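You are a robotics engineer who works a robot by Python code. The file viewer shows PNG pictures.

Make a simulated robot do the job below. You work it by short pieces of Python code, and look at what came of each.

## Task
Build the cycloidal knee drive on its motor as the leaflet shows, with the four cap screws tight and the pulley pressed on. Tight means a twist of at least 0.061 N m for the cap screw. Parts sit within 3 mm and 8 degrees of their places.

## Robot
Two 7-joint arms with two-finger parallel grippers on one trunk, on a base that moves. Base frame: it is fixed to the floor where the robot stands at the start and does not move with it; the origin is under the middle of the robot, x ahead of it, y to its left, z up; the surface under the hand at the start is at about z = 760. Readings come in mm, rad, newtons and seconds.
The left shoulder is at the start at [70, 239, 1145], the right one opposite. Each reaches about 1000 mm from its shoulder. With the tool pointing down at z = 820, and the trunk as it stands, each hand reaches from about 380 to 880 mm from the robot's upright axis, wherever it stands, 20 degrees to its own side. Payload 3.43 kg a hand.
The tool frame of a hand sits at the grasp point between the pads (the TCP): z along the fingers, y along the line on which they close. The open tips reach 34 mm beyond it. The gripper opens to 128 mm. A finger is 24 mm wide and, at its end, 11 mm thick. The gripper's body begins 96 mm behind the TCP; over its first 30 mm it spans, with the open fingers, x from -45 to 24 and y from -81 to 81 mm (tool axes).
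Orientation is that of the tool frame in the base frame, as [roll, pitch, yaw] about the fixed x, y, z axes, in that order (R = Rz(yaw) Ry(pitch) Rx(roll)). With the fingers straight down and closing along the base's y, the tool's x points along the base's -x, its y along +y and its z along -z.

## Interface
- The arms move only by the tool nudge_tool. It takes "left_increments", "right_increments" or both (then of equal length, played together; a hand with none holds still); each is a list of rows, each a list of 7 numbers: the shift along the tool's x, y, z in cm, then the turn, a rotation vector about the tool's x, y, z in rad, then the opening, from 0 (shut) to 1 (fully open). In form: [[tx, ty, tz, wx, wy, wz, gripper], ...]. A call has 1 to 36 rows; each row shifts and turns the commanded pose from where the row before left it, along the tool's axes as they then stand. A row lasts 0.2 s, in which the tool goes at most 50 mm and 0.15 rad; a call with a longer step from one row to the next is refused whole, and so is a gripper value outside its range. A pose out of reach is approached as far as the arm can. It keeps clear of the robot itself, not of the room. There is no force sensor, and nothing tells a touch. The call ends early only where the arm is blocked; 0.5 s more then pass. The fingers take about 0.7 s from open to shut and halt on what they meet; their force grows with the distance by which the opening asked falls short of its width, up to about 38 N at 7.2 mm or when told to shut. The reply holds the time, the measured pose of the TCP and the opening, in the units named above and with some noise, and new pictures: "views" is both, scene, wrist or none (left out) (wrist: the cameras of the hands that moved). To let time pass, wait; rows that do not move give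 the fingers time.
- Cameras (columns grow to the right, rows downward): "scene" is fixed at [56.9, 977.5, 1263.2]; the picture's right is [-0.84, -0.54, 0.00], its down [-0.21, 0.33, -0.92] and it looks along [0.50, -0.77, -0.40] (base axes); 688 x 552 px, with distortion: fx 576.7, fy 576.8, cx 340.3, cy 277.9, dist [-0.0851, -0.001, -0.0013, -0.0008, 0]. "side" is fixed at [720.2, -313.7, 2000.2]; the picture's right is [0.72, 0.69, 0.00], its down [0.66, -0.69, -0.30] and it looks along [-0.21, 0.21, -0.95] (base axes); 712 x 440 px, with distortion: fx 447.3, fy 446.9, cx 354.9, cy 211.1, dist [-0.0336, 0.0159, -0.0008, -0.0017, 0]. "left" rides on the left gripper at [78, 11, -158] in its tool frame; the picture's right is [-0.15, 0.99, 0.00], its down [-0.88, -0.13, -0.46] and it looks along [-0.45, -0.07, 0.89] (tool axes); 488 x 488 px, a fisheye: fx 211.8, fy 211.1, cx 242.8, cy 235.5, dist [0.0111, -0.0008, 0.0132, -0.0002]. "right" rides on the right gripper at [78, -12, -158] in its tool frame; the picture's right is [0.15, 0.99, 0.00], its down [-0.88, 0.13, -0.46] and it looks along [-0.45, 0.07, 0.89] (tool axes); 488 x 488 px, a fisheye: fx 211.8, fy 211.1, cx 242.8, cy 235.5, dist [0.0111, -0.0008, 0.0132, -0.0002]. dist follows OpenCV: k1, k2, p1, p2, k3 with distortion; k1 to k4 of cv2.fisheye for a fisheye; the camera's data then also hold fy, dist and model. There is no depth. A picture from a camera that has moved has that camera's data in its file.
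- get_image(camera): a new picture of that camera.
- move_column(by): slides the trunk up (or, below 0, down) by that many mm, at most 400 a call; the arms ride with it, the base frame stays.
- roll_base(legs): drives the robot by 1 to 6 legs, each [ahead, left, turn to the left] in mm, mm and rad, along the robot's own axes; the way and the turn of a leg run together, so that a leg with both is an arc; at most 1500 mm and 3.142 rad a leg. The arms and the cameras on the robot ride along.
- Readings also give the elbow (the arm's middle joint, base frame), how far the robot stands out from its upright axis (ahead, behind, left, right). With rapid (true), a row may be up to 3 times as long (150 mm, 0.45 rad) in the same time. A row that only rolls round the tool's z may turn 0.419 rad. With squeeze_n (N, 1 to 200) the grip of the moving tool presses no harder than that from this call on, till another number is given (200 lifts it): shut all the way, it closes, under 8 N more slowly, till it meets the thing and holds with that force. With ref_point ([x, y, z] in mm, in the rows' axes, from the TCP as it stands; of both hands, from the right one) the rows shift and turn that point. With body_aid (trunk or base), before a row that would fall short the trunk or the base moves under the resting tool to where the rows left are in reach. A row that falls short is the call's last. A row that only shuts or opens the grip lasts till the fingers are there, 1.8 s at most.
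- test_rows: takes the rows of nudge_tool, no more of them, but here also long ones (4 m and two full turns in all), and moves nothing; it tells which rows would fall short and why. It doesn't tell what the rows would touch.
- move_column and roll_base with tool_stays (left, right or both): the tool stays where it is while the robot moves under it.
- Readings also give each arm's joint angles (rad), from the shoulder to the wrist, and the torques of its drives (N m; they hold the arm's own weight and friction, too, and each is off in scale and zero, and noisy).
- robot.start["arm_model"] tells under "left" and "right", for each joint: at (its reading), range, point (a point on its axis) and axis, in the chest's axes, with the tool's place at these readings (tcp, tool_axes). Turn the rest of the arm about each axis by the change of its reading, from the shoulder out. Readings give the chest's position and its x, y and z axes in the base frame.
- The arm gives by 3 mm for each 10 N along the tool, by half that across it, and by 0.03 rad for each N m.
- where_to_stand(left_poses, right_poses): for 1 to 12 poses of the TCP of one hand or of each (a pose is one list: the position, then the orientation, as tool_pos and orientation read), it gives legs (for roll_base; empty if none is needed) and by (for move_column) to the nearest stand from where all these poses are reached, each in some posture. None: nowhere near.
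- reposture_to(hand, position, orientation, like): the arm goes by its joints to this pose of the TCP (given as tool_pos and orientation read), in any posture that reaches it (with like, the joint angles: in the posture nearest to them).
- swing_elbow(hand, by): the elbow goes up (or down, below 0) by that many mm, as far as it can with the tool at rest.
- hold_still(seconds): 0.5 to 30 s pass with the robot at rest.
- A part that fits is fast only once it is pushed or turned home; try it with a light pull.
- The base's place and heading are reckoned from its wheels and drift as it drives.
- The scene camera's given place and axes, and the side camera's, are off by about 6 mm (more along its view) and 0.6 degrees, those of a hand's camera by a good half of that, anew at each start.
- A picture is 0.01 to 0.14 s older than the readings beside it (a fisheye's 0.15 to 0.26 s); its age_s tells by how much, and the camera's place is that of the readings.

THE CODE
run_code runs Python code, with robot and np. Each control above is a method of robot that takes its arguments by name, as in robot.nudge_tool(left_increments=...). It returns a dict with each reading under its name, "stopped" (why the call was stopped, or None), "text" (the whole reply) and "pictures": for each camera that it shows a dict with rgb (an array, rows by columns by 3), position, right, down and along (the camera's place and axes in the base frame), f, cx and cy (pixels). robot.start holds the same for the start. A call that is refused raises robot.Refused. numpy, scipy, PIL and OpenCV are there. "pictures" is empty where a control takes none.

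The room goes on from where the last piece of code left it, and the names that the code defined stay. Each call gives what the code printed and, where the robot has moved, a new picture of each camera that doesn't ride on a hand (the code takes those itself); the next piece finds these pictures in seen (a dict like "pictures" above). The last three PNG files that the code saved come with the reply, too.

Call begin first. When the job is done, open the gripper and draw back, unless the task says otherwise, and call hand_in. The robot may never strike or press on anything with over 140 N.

Request:
begin()

```text
The code runs in /workdir/runs/start0.
t: 0.0
left_tool_pos: [506.8, 123.1, 1052.3]
left_orientation: [3.141, -0.002, -3.141]
left_grip_width: 127.8
left_joint angles: [1.541, 0.518, -1.103, 2.012, 1.747, -1.99, 1.524]
left_joint torques: [19.26, 2.23, 6.86, -2.12, -0.16, -0.11, -0.02]
left_elbow: [454.5, 428.0, 1148.7]
right_tool_pos: [455.5, -255.1, 1114.2]
right_orientation: [3.142, -0.002, 3.141]
right_grip_width: 127.9
right_joint angles: [1.695, 0.857, -1.075, 2.135, -1.159, 2.009, -1.749]
right_joint torques: [28.55, 0.31, 11.24, -3.27, 0.33, -0.03, 0.23]
right_elbow: [368.4, -545.2, 1200.8]
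trunk travel left (down, up): [-625.0, 315.0]
robot x, y, heading: [0.3, -1.7, 0.001]
stands out: [561.0, 299.0, 505.0, 626.0]
chest position: [3.7, -0.3, 1145.0]
chest axes: [[1.0, 0.0, -0.004], [0.0, 1.0, 0.0006], [0.004, -0.0006, 1.0]]
at 0 s; pictures: scene, side
```

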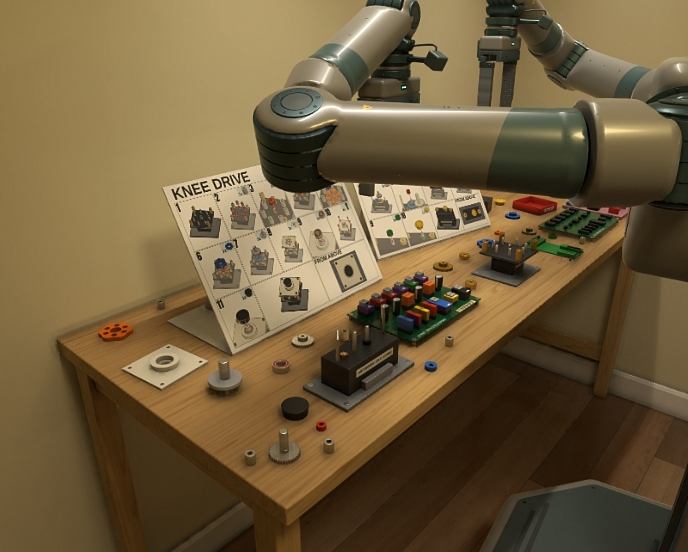

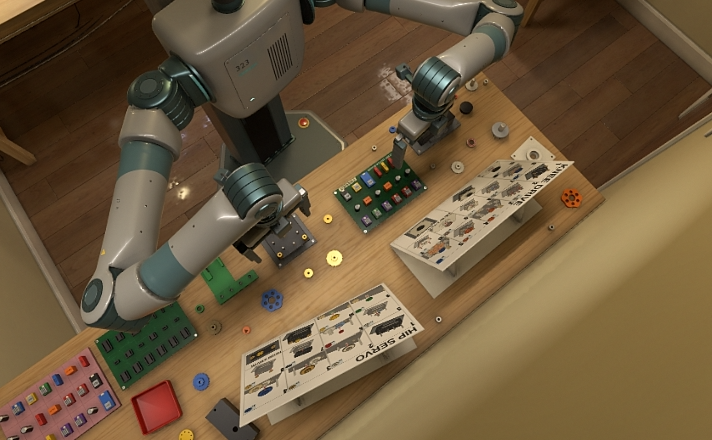

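```python
from PIL import Image
import json
print(robot.start.keys())
print(robot.start['arm_model'])
for c in ['left','right','scene','side']:
    r=robot.get_image(camera=c)
    p=r['pictures'][c]
    print(c,{k:v for k,v in p.items() if k!='rgb'})
    im=Image.fromarray(p['rgb']); 
    if c in('left','right'):
        im.resize((976,976),Image.LANCZOS).save(f'{c}.png')
print(r['text'])
```

```text
dict_keys(['stopped', 'text', 't', 'left_tool_pos', 'left_orientation', 'left_grip_width', 'left_joint angles', 'left_joint torques', 'left_elbow', 'right_tool_pos', 'right_orientation', 'right_grip_width', 'right_joint angles', 'right_joint torques', 'right_elbow', 'trunk travel left (down, up)', 'robot x, y, heading', 'stands out', 'chest position', 'chest axes', 'pictures', 'arm_model'])
{'left': {'at': [1.54095, 0.51889, -1.10305, 2.01254, 1.7476, -1.98933, 1.52437], 'range': [[-1.15192, 2.96706], [-0.40143, 2.56563], [-2.56563, 2.56563], [0.03491, 2.51327], [-2.86234, 2.86234], [-2.00713, 2.00713], [-3.00197, 3.00197]], 'point': [[65.4, 163.9, 0.5], [65.4, 240.1, 0.5], [177.0, 303.8, -2.4], [452.1, 427.2, 5.1], [488.3, 332.8, 54.4], [497.3, 123.9, 147.6], [497.7, 123.9, 92.6]], 'axis': [[0.0, -1.0, 0.0006], [0.0258, 0.0006, 0.9997], [-0.8681, -0.4959, 0.0227], [0.2005, -0.392, -0.8979], [-0.0394, 0.9125, -0.4072], [-0.9989, -0.0462, -0.007], [-0.007, 0.0005, 1.0]], 'slides': [False, False, False, False, False, False, False], 'tcp': [499.0, 123.8, -88.3], 'tool_axes': [[-1.0, 0.0001, -0.007], [0.0001, 1.0, -0.0005], [0.007, -0.0005, -1.0]]}, 'right': {'at': [1.69454, 0.85626, -1.0753, 2.13524, -1.1596, 2.00905, -1.74952], 'range': [[-1.15192, 2.96706], [-0.40143, 2.56563], [-2.56563, 2.56563], [0.03491, 2.51327], [-2.86234, 2.86234], [-2.00713, 2.00713], [-3.00197, 3.00197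]], 'point': [[65.4, -162.6, 0.7], [65.4, -238.8, 0.8], [148.9, -335.9, 11.6], [363.3, -543.6, 54.9], [408.7, -458.3, 112.7], [444.9, -254.3, 209.9], [445.3, -254.3, 154.9]], 'axis': [[0.0, -1.0, 0.0006], [0.1275, -0.0006, -0.9918], [0.6499, -0.7554, 0.084], [-0.4684, -0.3111, 0.8269], [0.1581, 0.8913, 0.4249], [-0.984, 0.1779, -0.0071], [0.0071, -0.0007, -1.0]], 'slides': [False, False, False, False, False, False, False], 'tcp': [446.6, -254.5, -26.1], 'tool_axes': [[-1.0, 0.0001, -0.0071], [0.0001, 1.0, -0.0007], [0.0071, -0.0007, -1.0]]}}
left {'position': array([ 430.5,  135.4, 1210.2]), 'right': array([1.470e-01, 9.891e-01, 5.000e-04]), 'down': array([ 0.881 , -0.1312,  0.4546]), 'along': array([ 0.4497, -0.0664, -0.8907]), 'f': 211.8, 'cx': 242.8, 'cy': 235.5, 'fy': 211.1, 'dist': array([ 0.0111, -0.0008,  0.0132, -0.0002]), 'model': 'fisheye', 'age_s': 0.226}
right {'position': array([ 378.5, -266.9, 1274.3]), 'right': array([-1.459e-01,  9.893e-01,  9.000e-04]), 'down': array([0.8813, 0.1295, 0.4545]), 'along': array([ 0.4496,  0.0671, -0.8907]), 'f': 211.8, 'cx': 242.8, 'cy': 235.5, 'fy': 211.1, 'dist': array([ 0.0111, -0.0008,  0.0132, -0.0002]), 'model': 'fisheye', 'age_s': 0.175}
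scene {'position': array([  56.9,  977.5, 1263.2]), 'right': array([-0.8396, -0.5431,  0.    ]), 'down': array([-0.2148,  0.332 , -0.9185]), 'along': array([ 0.4989, -0.7712, -0.3955]), 'f': 576.7, 'cx': 340.3, 'cy': 277.9, 'fy': 576.8, 'dist': array([-0.0851, -0.001 , -0.0013, -0.0008,  0.    ]), 'model': 'radial', 'age_s': 0.095}
side {'position': array([ 720.2, -313.7, 2000.2]), 'right': array([0.7199, 0.694 , 0.    ]), 'down': array([ 0.6625, -0.6873, -0.2979]), 'along': array([-0.2067,  0.2144, -0.9546]), 'f': 447.3, 'cx': 354.9, 'cy': 211.1, 'fy': 446.9, 'dist': array([-0.0336,  0.0159, -0.0008, -0.0017,  0.    ]), 'model': 'radial', 'age_s': 0.098}
taken
at 0 s; pictures: left.png, right.png
```

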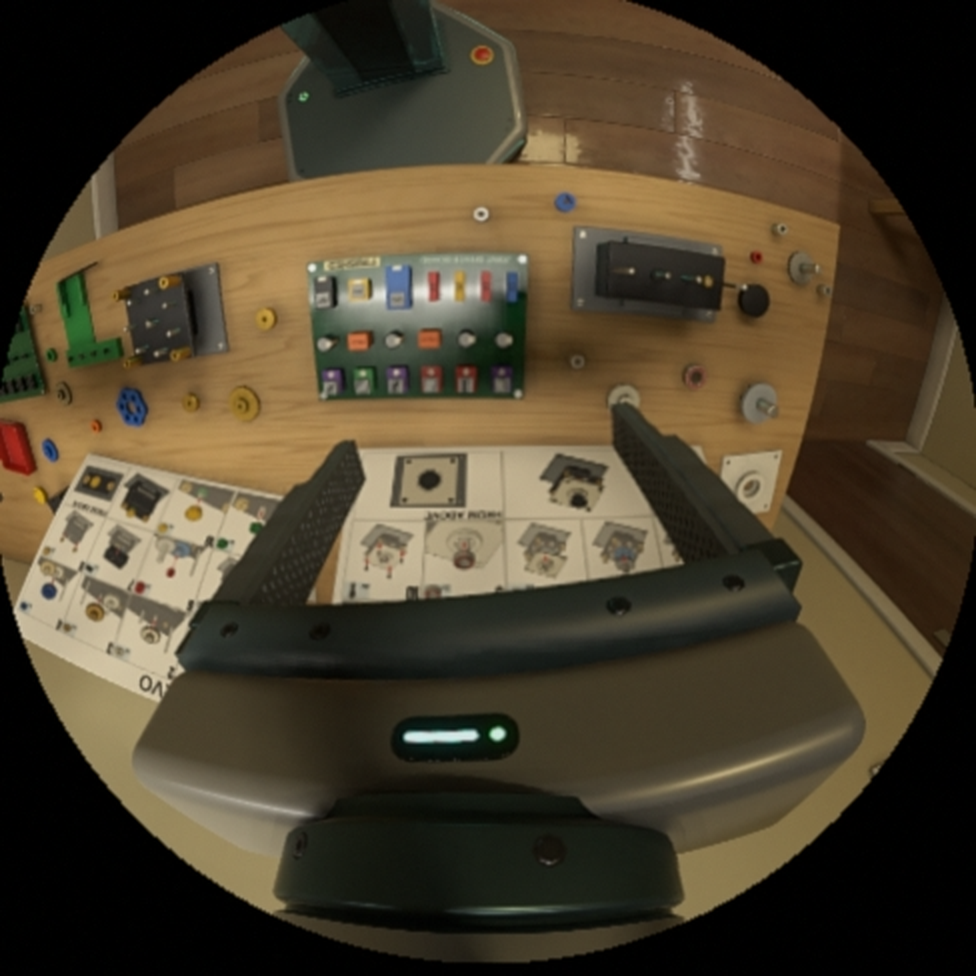

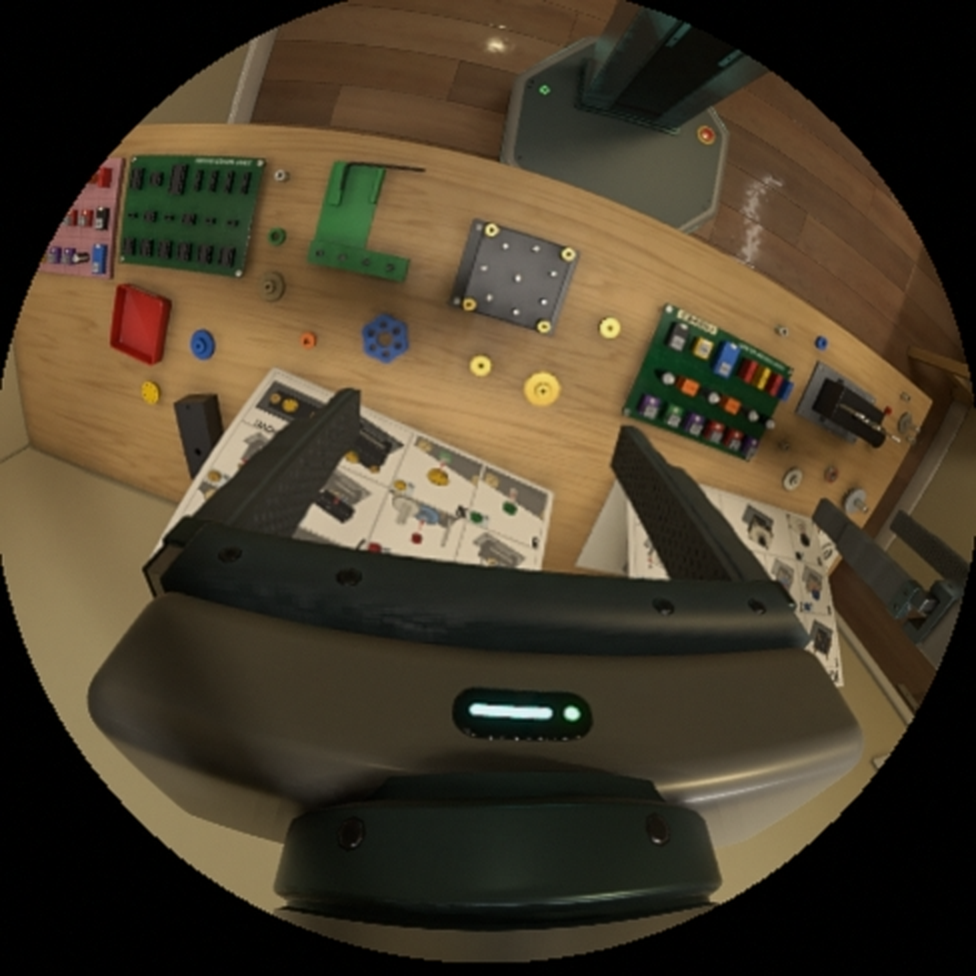

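```python
import cv2, time
from scipy.spatial.transform import Rotation as Rot
np.set_printoptions(precision=3,suppress=True,linewidth=150)
def Rof(o): return Rot.from_euler('xyz',o).as_matrix()
def Oof(R): return Rot.from_matrix(R).as_euler('xyz')
def camR(p): return np.stack([p['right'],p['down'],p['along']],1)
def Kof(p): return np.array([[p['f'],0,p['cx']],[0,p['fy'],p['cy']],[0,0,1.]])
def proj(p,P):
    P=np.atleast_2d(np.array(P,float))
    Q=(P-p['position'])@camR(p)
    if p['model']=='fisheye':
        r=np.hypot(Q[:,0],Q[:,1]); th=np.arctan2(r,Q[:,2]); k=p['dist']
        td=th*(1+k[0]*th**2+k[1]*th**4+k[2]*th**6+k[3]*th**8)
        s=td/np.maximum(r,1e-9)
        return np.stack([p['f']*Q[:,0]*s+p['cx'],p['fy']*Q[:,1]*s+p['cy']],1)
    uv,_=cv2.projectPoints(Q.reshape(-1,1,3),np.zeros(3),np.zeros(3),Kof(p),np.array(p['dist']))
    return uv.reshape(-1,2)
def ray(p,uv):
    uv=np.atleast_2d(np.array(uv,float))
    if p['model']=='fisheye':
        x=(uv[:,0]-p['cx'])/p['f']; y=(uv[:,1]-p['cy'])/p['fy']; td=np.hypot(x,y); th=td.copy(); k=p['dist']
        for i in range(12):
            f=th*(1+k[0]*th**2+k[1]*th**4+k[2]*th**6+k[3]*th**8)-td
            d=1+3*k[0]*th**2+5*k[1]*th**4+7*k[2]*th**6+9*k[3]*th**8
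            th-=f/d
        s=np.sin(th)/np.maximum(td,1e-9)
        Q=np.stack([x*s,y*s,np.cos(th)],1)
    else:
        n=cv2.undistortPoints(uv.reshape(-1,1,2),Kof(p),np.array(p['dist'])).reshape(-1,2)
        Q=np.c_[n,np.ones(len(n))]; Q/=np.linalg.norm(Q,axis=1)[:,None]
    return Q@camR(p).T
def onz(p,uv,z):
    d=ray(p,uv); t=(z-p['position'][2])/d[:,2]
    return p['position']+d*t[:,None]
def tri(obs):
    A=np.zeros((3,3));b=np.zeros(3)
    for p,uv in obs:
        d=ray(p,uv)[0]; M=np.eye(3)-np.outer(d,d); A+=M; b+=M@p['position']
    X=np.linalg.solve(A,b)
    return X,[np.round(proj(p,X)[0]-np.array(uv),1) for p,uv in obs]
def crop(p,box,s,name):
    im=Image.fromarray(p['rgb'] if isinstance(p,dict) else p).crop(box); im=im.resize((int(im.width*s),int(im.height*s)),Image.BICUBIC); im.save(name); return im
def snap(c):
    r=robot.get_image(camera=c); return r['pictures'][c]
def stack(c,n=6):
    ps=[snap(c) for i in range(n)]
    p=dict(ps[-1]); p['rgb']=np.clip(np.mean([q['rgb'].astype(float) for q in ps],0)+.5,0,255).astype(np.uint8); return p
sc=stack('scene'); sd=stack('side')
crop(sc,(150,150,400,370),4.5,'a.png'); crop(sc,(50,280,480,500),3,'b.png'); crop(sd,(380,60,640,310),4,'c.png')
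for n,uv in dict(tl=(163,186),bl=(232,355),br=(383,280)).items(): print(n,onz(sc,uv,760))
for n,uv in dict(tl=(573,162),tr=(430,269),br=(392,241)).items(): print(n,onz(sd,uv,760))
print(tri([(sc,(163,186)),(sd,(574,162))]))
print(tri([(sc,(383,280)),(sd,(392,241))]))
```

```text
tl [[1668.448 -354.136  760.   ]]
bl [[666.283 372.24  760.   ]]
br [[606.852 -44.697 760.   ]]
tl [[820.472 537.067 760.   ]]
tr [[720.887 -11.589 760.   ]]
br [[589.677 -26.103 760.   ]]
(array([ 802.724,  357.575, 1028.284]), [array([1.9, 0.8]), array([ 1.4, -0.2])])
(array([593.572, -26.851, 769.521]), [array([1.5, 0.1]), array([1.1, 0.4])])
at 0 s; pictures: a.png, b.png, c.png
```

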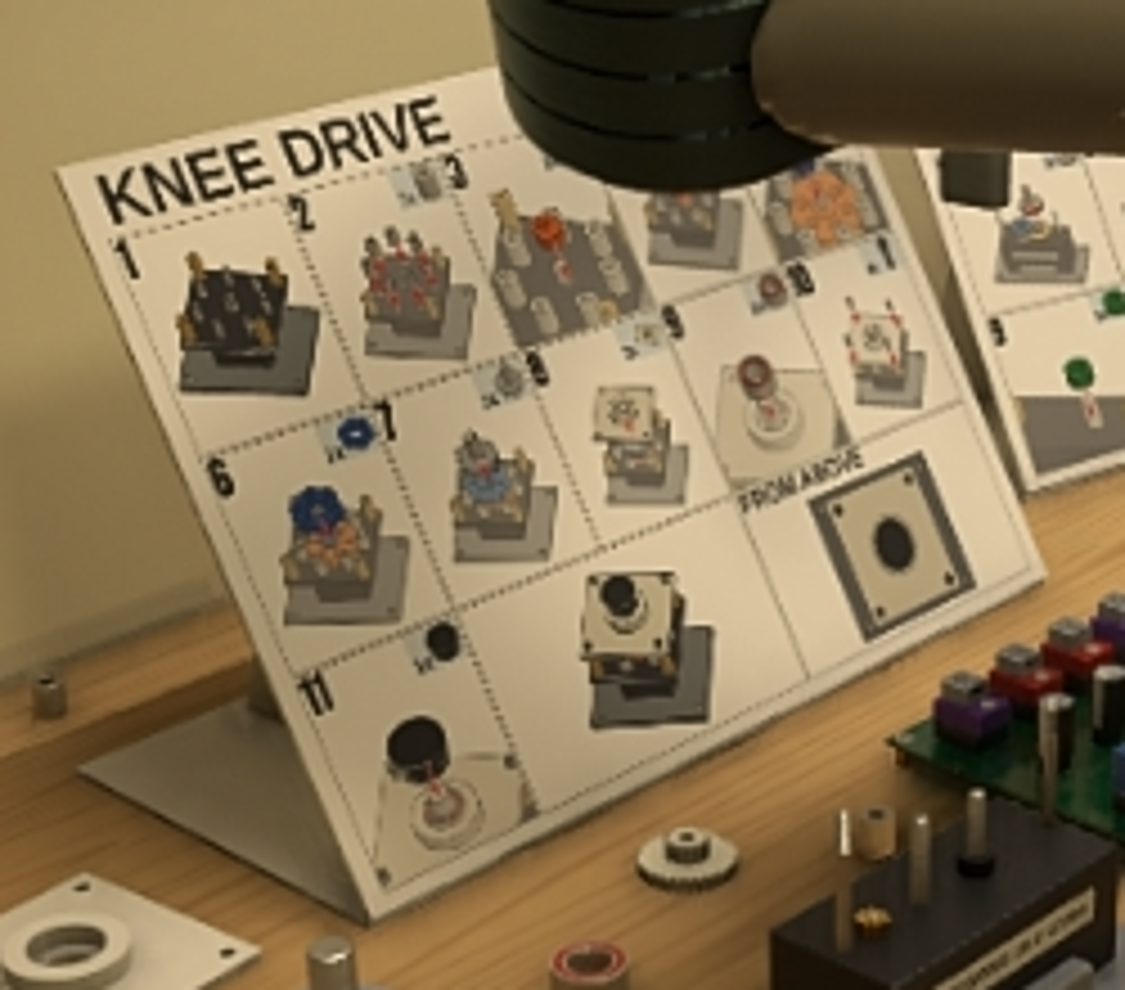

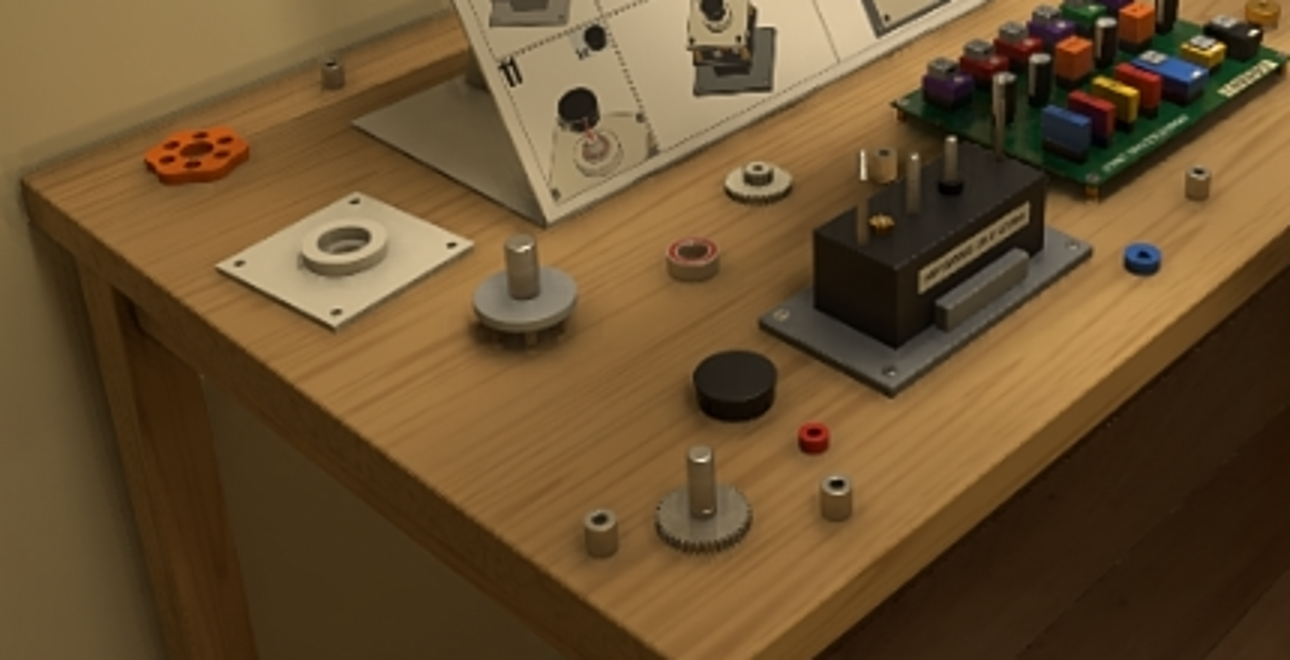

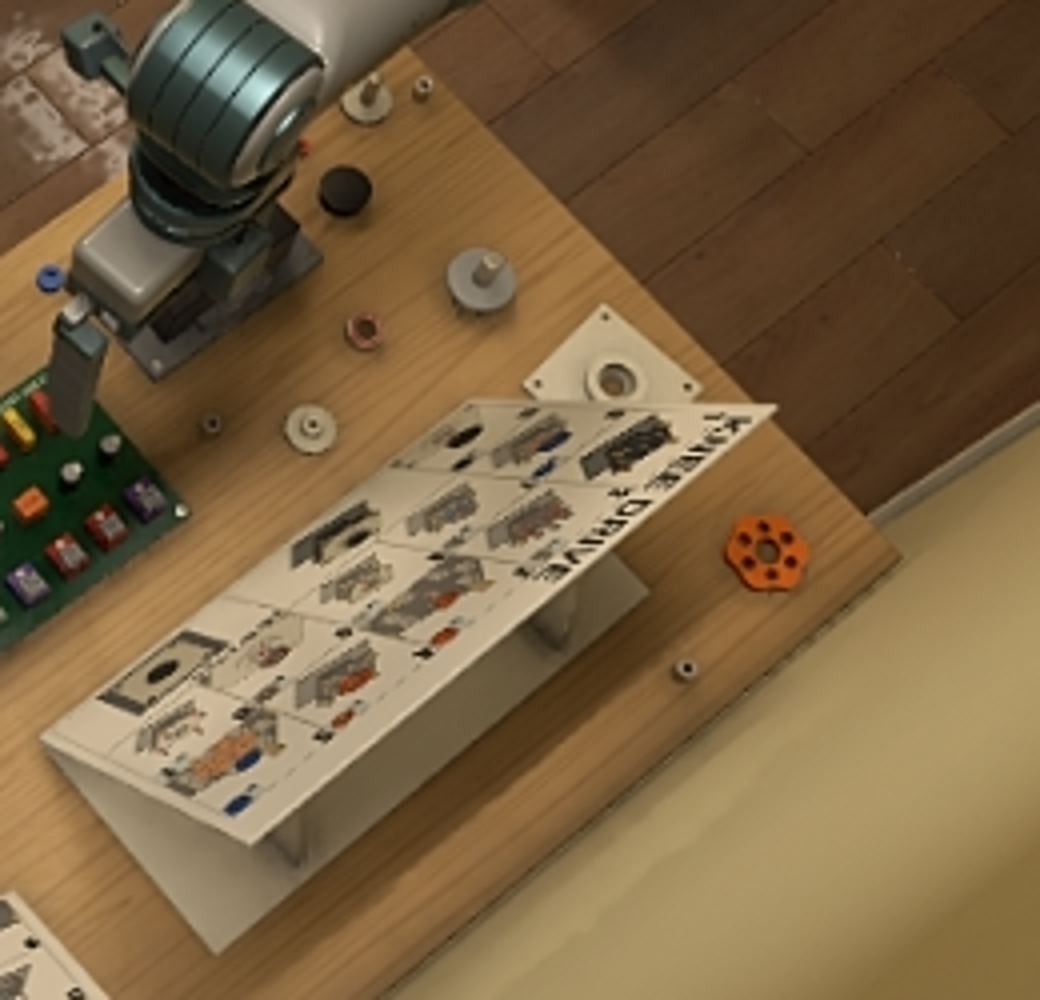

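```python
ST={'last':robot.start}
CMD={}
def meas(h,r=None):
    r=r or ST['last']; return np.array(r[h+'_tool_pos'],float),Rof(r[h+'_orientation'])
def sync(h,g=None):
    p,R=meas(h); CMD[h]=[p,R,(CMD[h][2] if h in CMD else 1.0) if g is None else g]
sync('left');sync('right')
def mkrows(p0,R0,g0,wps,step=40.,astep=0.13):
    rows=[];p,R,g=p0.copy(),R0.copy(),g0
    for w in wps:
        p1=p if w[0] is None else np.array(w[0],float); R1=R if w[1] is None else w[1]; g1=g if (len(w)<3 or w[2] is None) else w[2]
        st=w[3] if len(w)>3 and w[3] else step
        rv=Rot.from_matrix(R.T@R1).as_rotvec()
        n=max(1,int(np.ceil(np.linalg.norm(p1-p)/st-1e-6)),int(np.ceil(np.linalg.norm(rv)/astep-1e-6)))
        dp=(p1-p)/n; dR=Rot.from_rotvec(rv/n).as_matrix()
        for i in range(n):
            rows.append(list(R.T@dp/10)+list(rv/n)+[float(g1)]); R=R@dR; p=p+dp
        g=g1
    return [[float(x) for x in r] for r in rows],p,R,g
def rep(h,r=None):
    r=r or ST['last']; p,R=meas(h,r)
    print(h,'t',r['t'],'pos',p,'err',np.round(p-CMD[h][0],1),'aerr',np.round(Rot.from_matrix(R@CMD[h][1].T).as_rotvec(),3),'w',r[h+'_grip_width'],'q',r[h+'_joint angles'],'STOP:%s'%r['stopped'] if r['stopped'] else '')
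def go(h,wps,step=40.,astep=0.13,quiet=False,**kw):
    rows,p,R,g=mkrows(*CMD[h],wps,step,astep)
    for i in range(0,len(rows),36):
        r=robot.nudge_tool(**{h+'_increments':rows[i:i+36]},**kw); ST['last']=r
        if r['stopped']:
            CMD[h]=[p,R,g]; rep(h); print(r['text']); sync(h); return False
    CMD[h]=[p,R,g]
    if not quiet: rep(h)
    return True
def test(h,wps):
    rows,p,R,g=mkrows(*CMD[h],wps,1000,1.0)
    r=robot.test_rows(**{h+'_increments':rows}); print(r['text'])
def Rdown(yaw=0,pitch=0,roll=0):
    # yaw about vertical (deg); pitch>0 tips the fingers toward the tool's -x (away from the camera)
    return Rot.from_euler('z',yaw,degrees=True).as_matrix()@np.diag([-1.,1,-1])@Rot.from_euler('y',-pitch,degrees=True).as_matrix()@Rot.from_euler('x',roll,degrees=True).as_matrix()
print(Rdown(0,45))
BL=np.array([660,375,765.]);BR=np.array([593.6,-26.9,765]);TL=np.array([802.7,357.6,1028.3])
eu=(BR-BL)/np.linalg.norm(BR-BL); ev=TL-BL; ev-=eu*(ev@eu); print(np.linalg.norm(ev),np.linalg.norm(BR-BL)); ev/=np.linalg.norm(ev); en=np.cross(eu,ev); print(eu,ev,en)
C=BL+eu*200+ev*170
test('left',[(C+en*110,Rdown(-9,45))]); print(C+en*110)
```

```text
[[-0.707  0.     0.707]
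 [ 0.     1.     0.   ]
 [-0.707  0.    -0.707]]
299.9263375433279 407.3482171312402
[-0.163 -0.987  0.   ] [ 0.472 -0.078  0.878] [-0.866  0.143  0.479]
every row is in reach
[612.444 180.146 966.916]
at 0 s; pictures: scene, side
```

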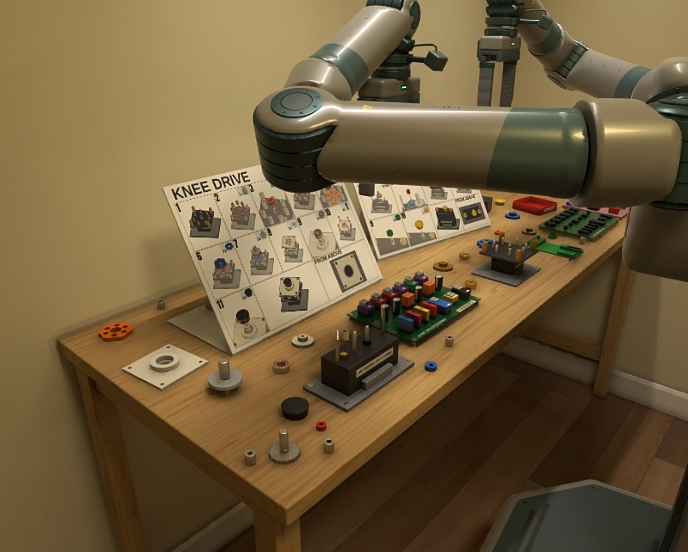

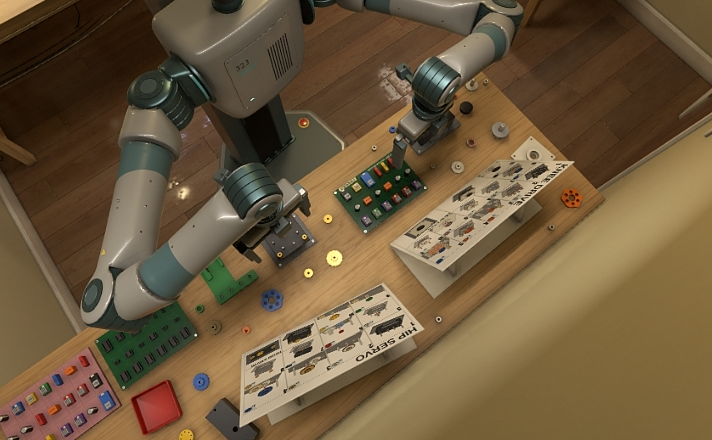

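```python
def rect(p,O,u,v,W,H,s):
    xs=(np.arange(int(W*s))+.5)/s; ys=(np.arange(int(H*s))+.5)/s
    X,Y=np.meshgrid(xs,ys); P=O+X.reshape(-1,1)*u+Y.reshape(-1,1)*v
    uv=proj(p,P).reshape(X.shape+(2,)).astype(np.float32)
    return cv2.remap(p['rgb'],uv[...,0],uv[...,1],cv2.INTER_CUBIC)
def save(a,n): Image.fromarray(a).save(n)
go('left',[(C+en*110+np.array([0,0,20]),Rdown(-9,45))])
p=stack('left')
crop(p,(0,0,488,488),2,'a.png')
save(rect(p,BL+ev*310-eu*10,eu,-ev,430,320,3),'b.png')
```

```text
left t 2.0 pos [613.2 179.2 984.7] err [ 0.8 -0.9 -2.2] aerr [ 0.     0.    -0.004] w 127.8 q [1.442, 0.833, -1.372, 2.316, 0.817, -1.487, 1.293]
at 2 s; pictures: scene, side, a.png, b.png
```

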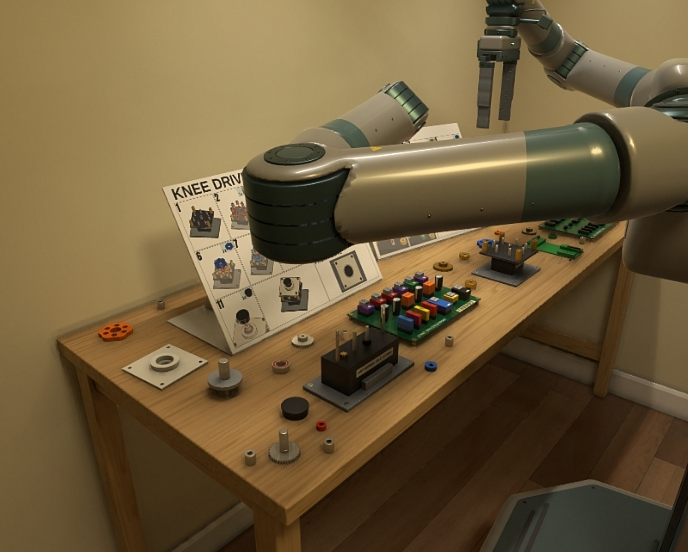

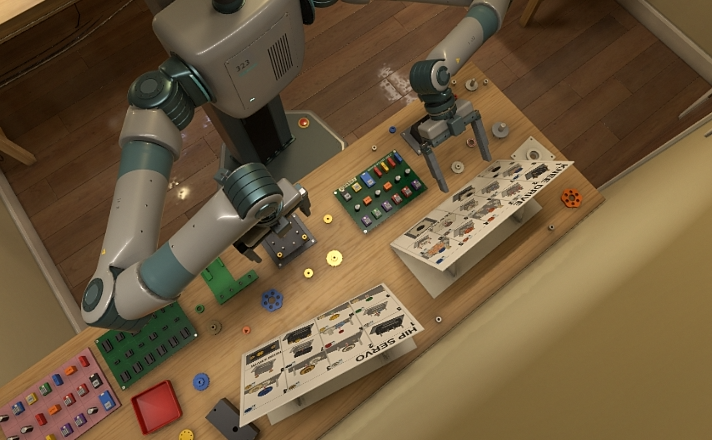

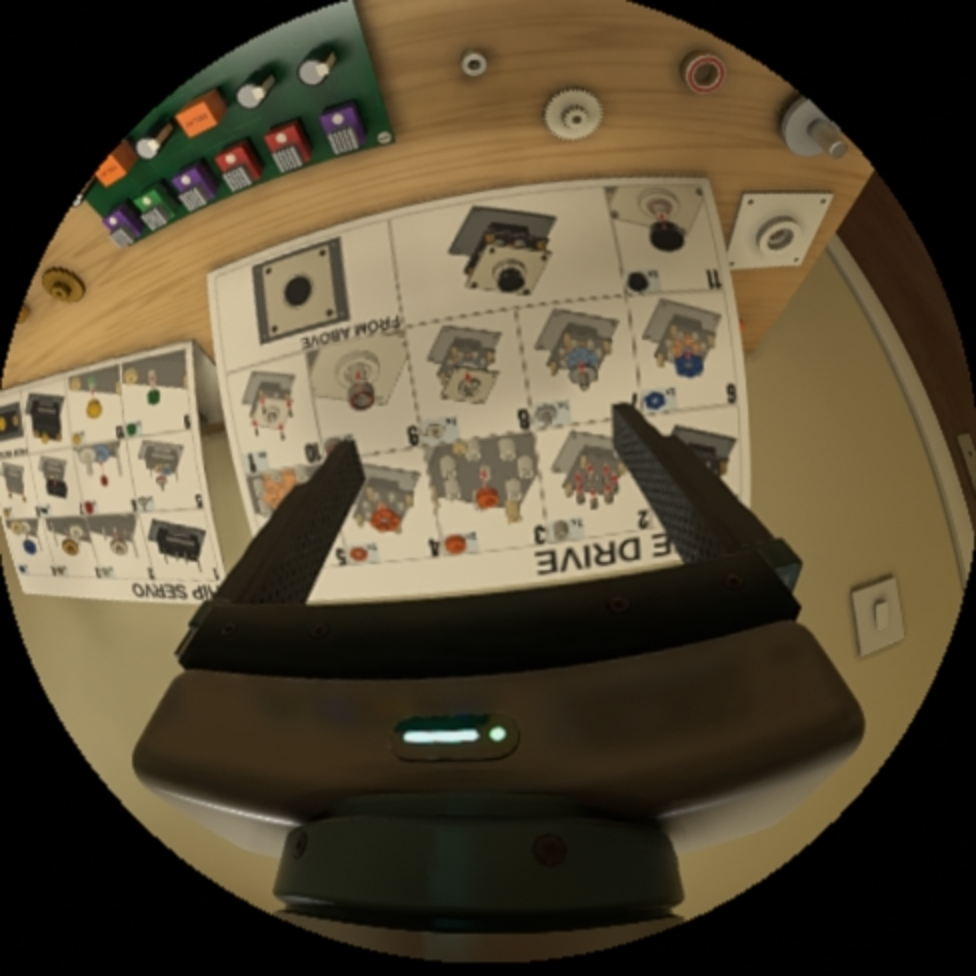

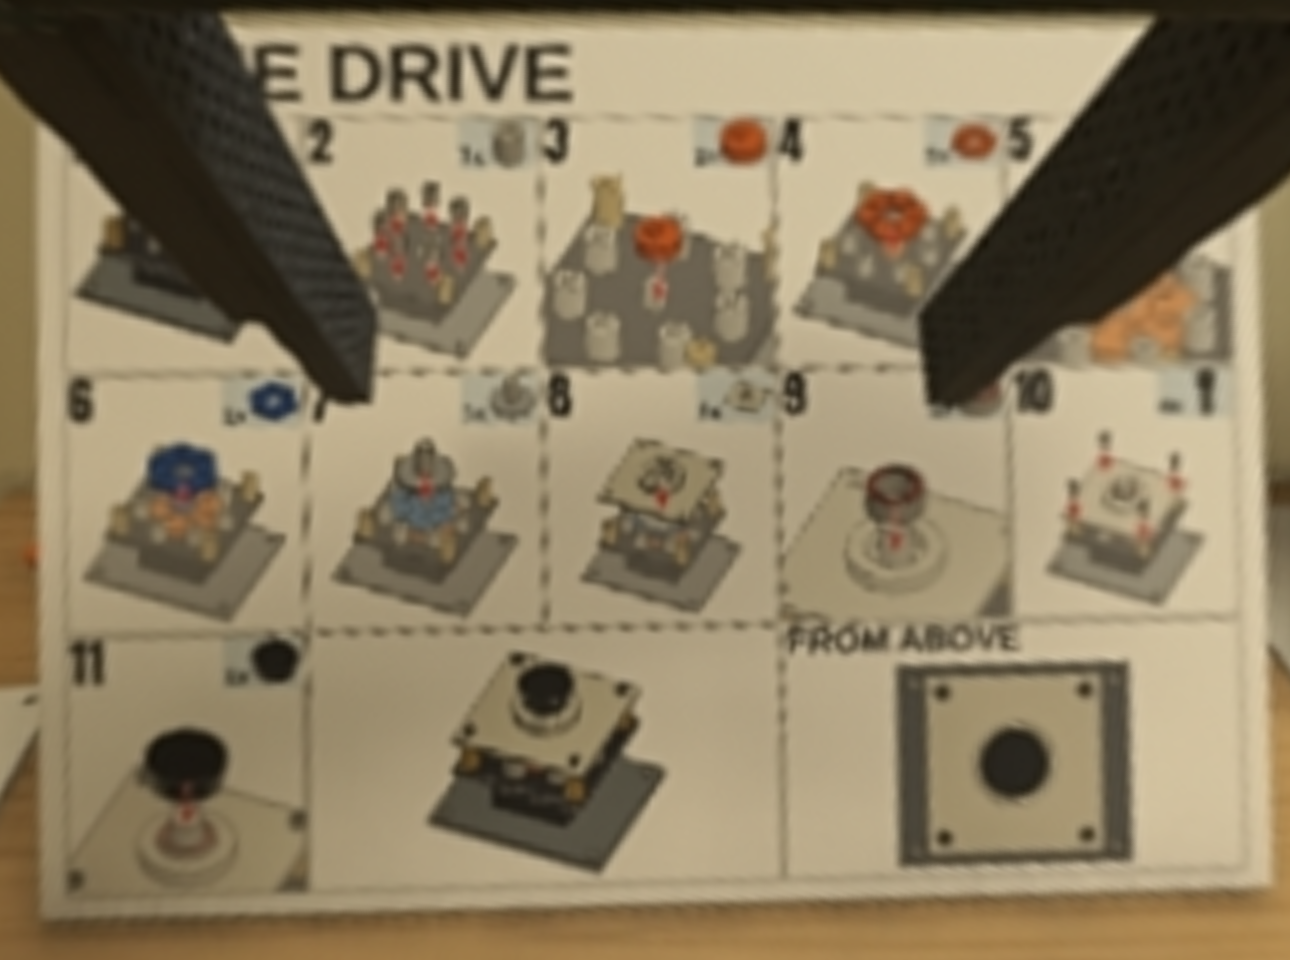

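```python
def LP(u,v,n): return BL+eu*u+ev*v+en*n
wp=[(LP(130,300,110),Rdown(-9,75)),(LP(100,350,55),Rdown(-9,90))]
test('left',wp+[(LP(330,350,55),None)])
```

```text
every row is in reach
at 2 s; pictures: scene, side
```

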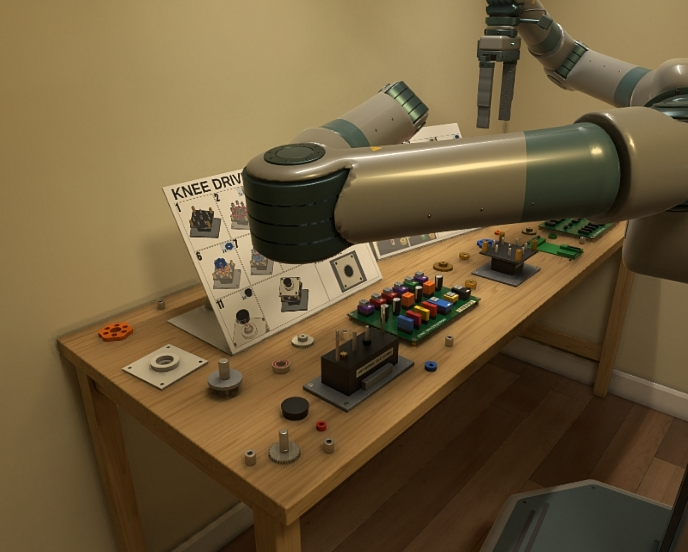

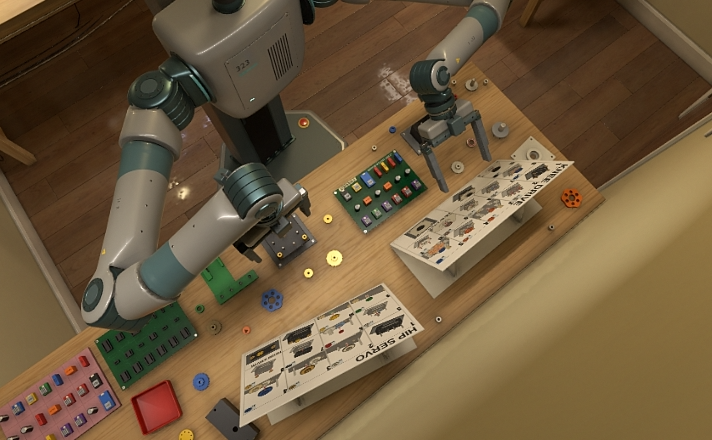

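```python
from PIL import ImageDraw
def topmap(p,x0,x1,y0,y1,z,s,grid=100):
    a=rect(p,np.array([x1,y1,z],float),np.array([0,-1.,0]),np.array([-1.,0,0]),y1-y0,x1-x0,s)
    im=Image.fromarray(a); d=ImageDraw.Draw(im)
    if grid:
        for x in range(int(np.ceil(x0/grid))*grid,int(x1)+1,grid):
            d.line([(0,(x1-x)*s),(12,(x1-x)*s)],fill=(0,255,255)); d.text((14,(x1-x)*s-5),str(x),fill=(0,255,255))
            for y in range(int(np.ceil(y0/grid))*grid,int(y1)+1,grid):
                u,v=(y1-y)*s,(x1-x)*s; d.line([(u-3,v),(u+3,v)],fill=(0,255,255)); d.line([(u,v-3),(u,v+3)],fill=(0,255,255))
        for y in range(int(np.ceil(y0/grid))*grid,int(y1)+1,grid):
            d.text(((y1-y)*s+2,2),str(y),fill=(0,255,255))
    return im
sd=stack('side',8)
topmap(sd,250,1050,-1100,700,760,0.9).save('a.png')
```

```text
at 2 s; pictures: a.png
```

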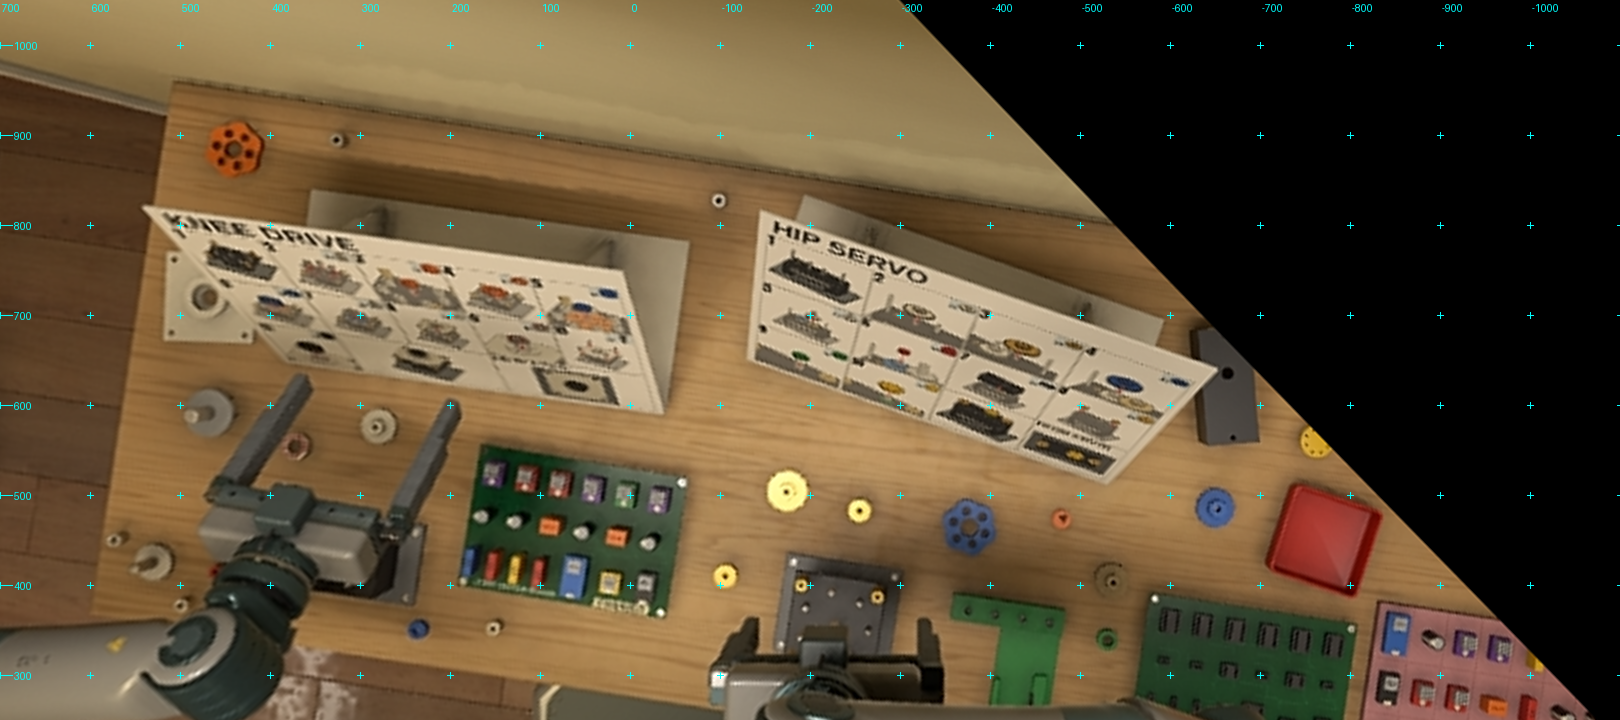

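```python
go('left',[(LP(200,300,110),Rdown(-9,62)),(LP(130,360,90),None),(LP(130,360,-25),None)],step=30)
p1=stack('left')
save(rect(p1,BL+ev*290+eu*0,eu,-ev,260,190,5),'a.png')
go('left',[(LP(310,360,-25),None)],step=30)
p2=stack('left')
save(rect(p2,BL+ev*290+eu*160,eu,-ev,260,190,5),'b.png')
```

```text
left t 5.5 pos [ 831.2  213.9 1067.7] err [ 0.6 -1.2 -1.4] aerr [ 0.    -0.002 -0.003] w 127.8 q [1.468, 0.733, -1.323, 1.724, 0.672, -1.037, 0.981] 
left t 7.5 pos [ 800.9   35.6 1069.6] err [-0.3 -1.9  0.5] aerr [ 0.001 -0.002 -0.001] w 127.8 q [1.489, 0.414, -1.36, 1.742, 0.525, -1.306, 1.199]
at 7 s; pictures: scene, side, a.png, b.png
```

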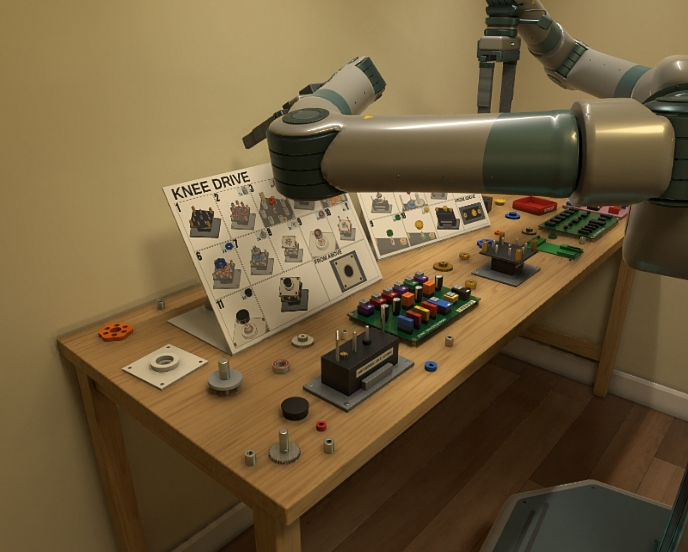

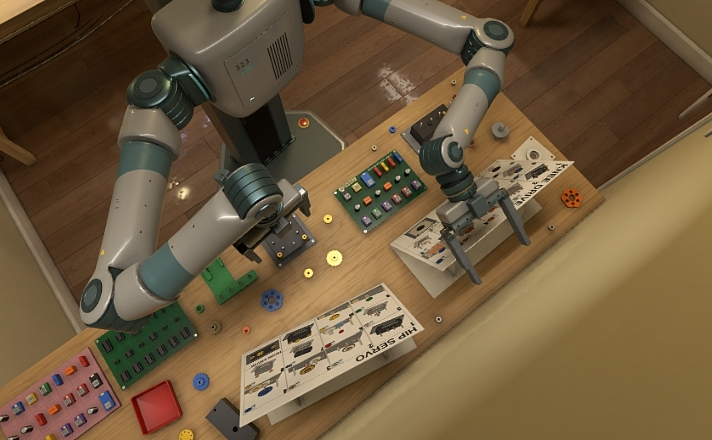

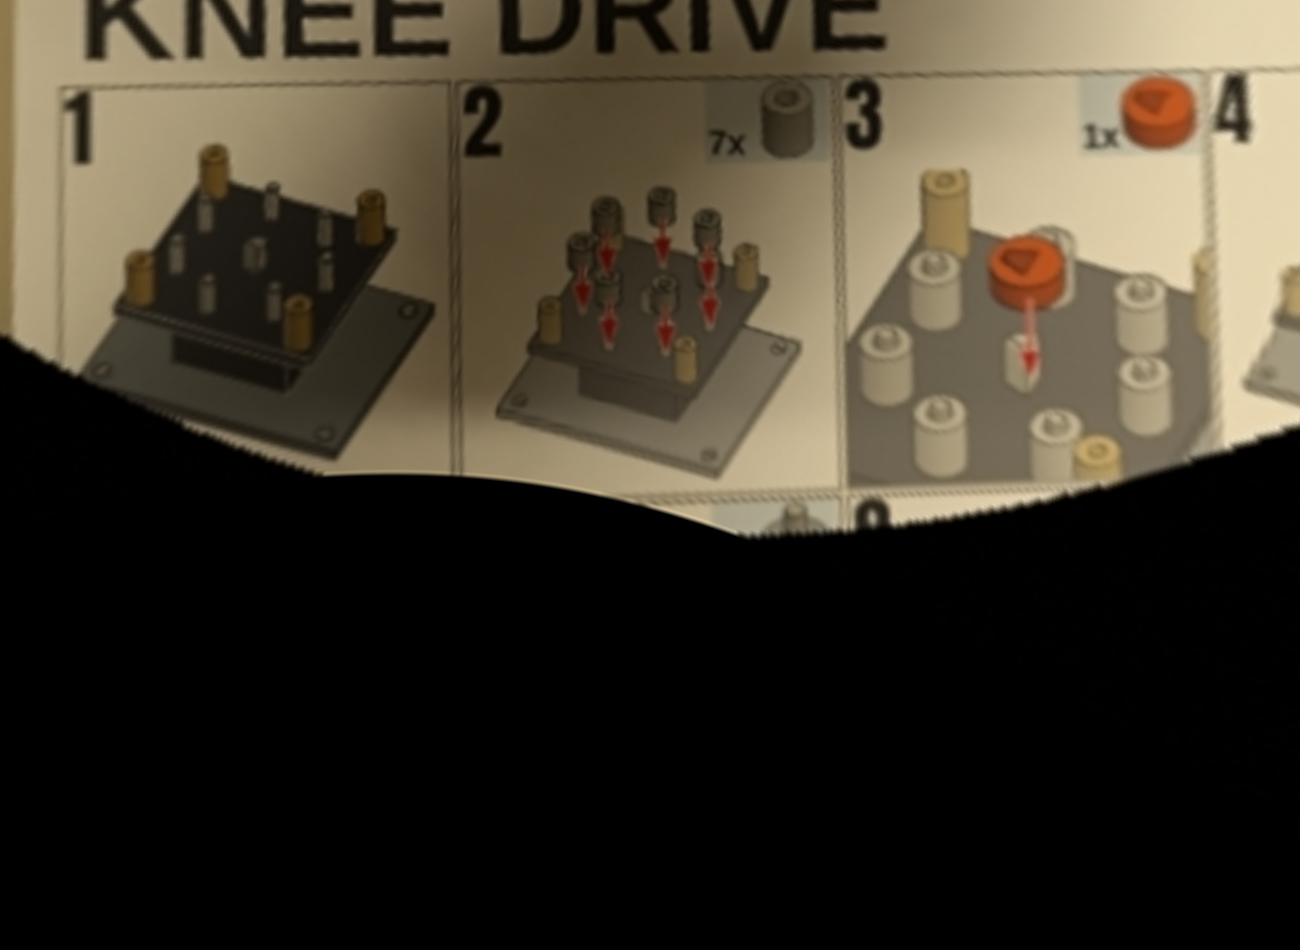

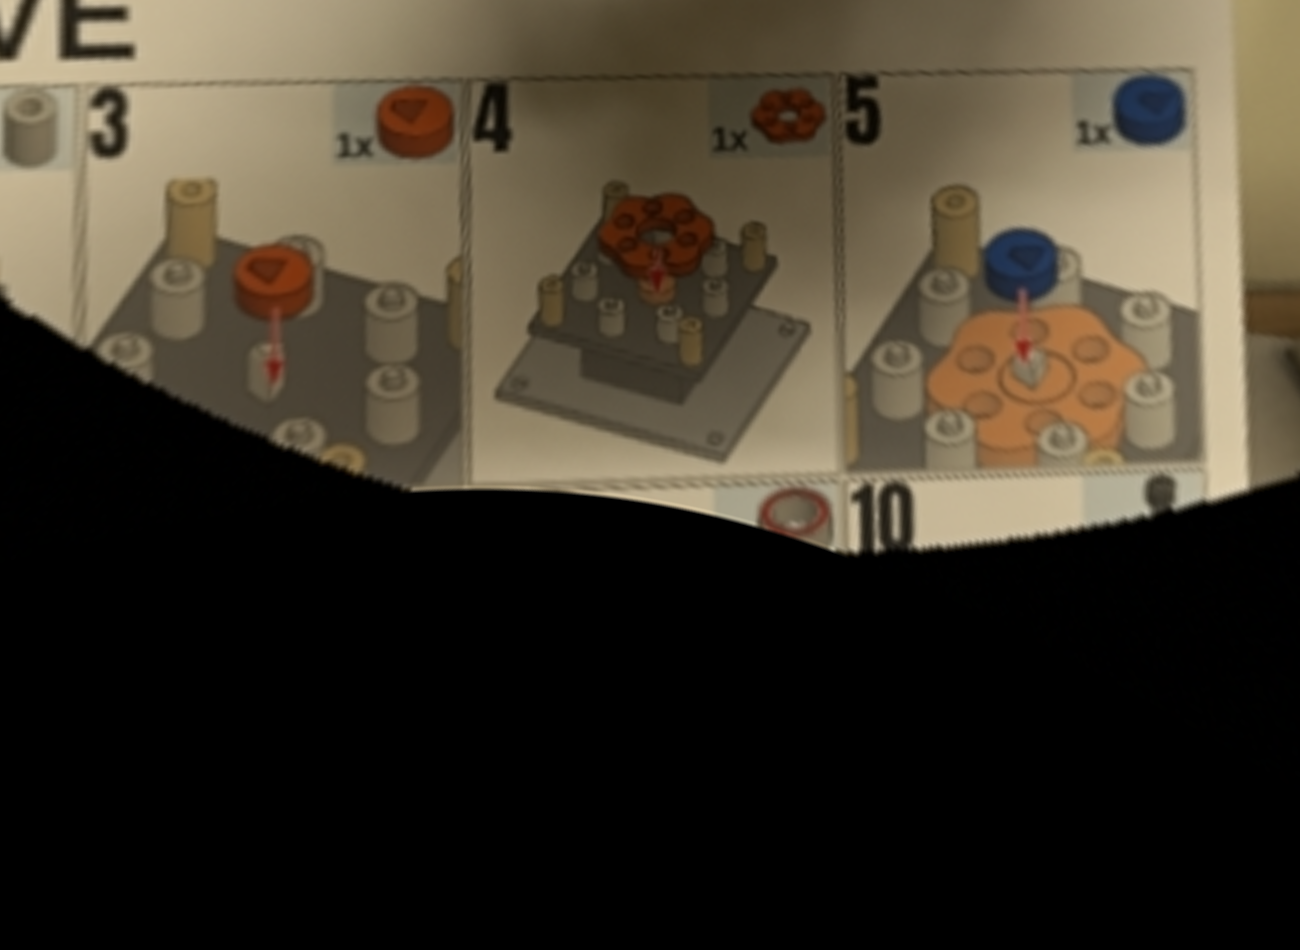

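```python
save(rect(p2,BL+ev*280+eu*170,eu,-ev,240,90,6),'c.png')
go('left',[(LP(310,360,80),None),(LP(310,220,70),Rdown(-9,70))],step=30)
p3=stack('left')
save(rect(p3,BL+ev*195+eu*170,eu,-ev,240,110,5),'a.png')
go('left',[(LP(120,220,70),None)],step=30)
p4=stack('left')
save(rect(p4,BL+ev*195+eu*0,eu,-ev,240,110,5),'b.png')
```

```text
left t 9.7 pos [652.6  62.6 991.7] err [-0.2  0.6  0. ] aerr [-0.     0.005  0.   ] w 127.8 q [1.307, 0.546, -1.482, 2.265, 0.145, -1.578, 1.463] 
left t 11.7 pos [684.4 247.8 993.5] err [ 0.6 -1.6  1.8] aerr [-0.001  0.006 -0.002] w 127.8 q [1.309, 1.019, -1.454, 2.241, 0.225, -1.087, 1.377]
at 12 s; pictures: scene, side, c.png, a.png, b.png
```

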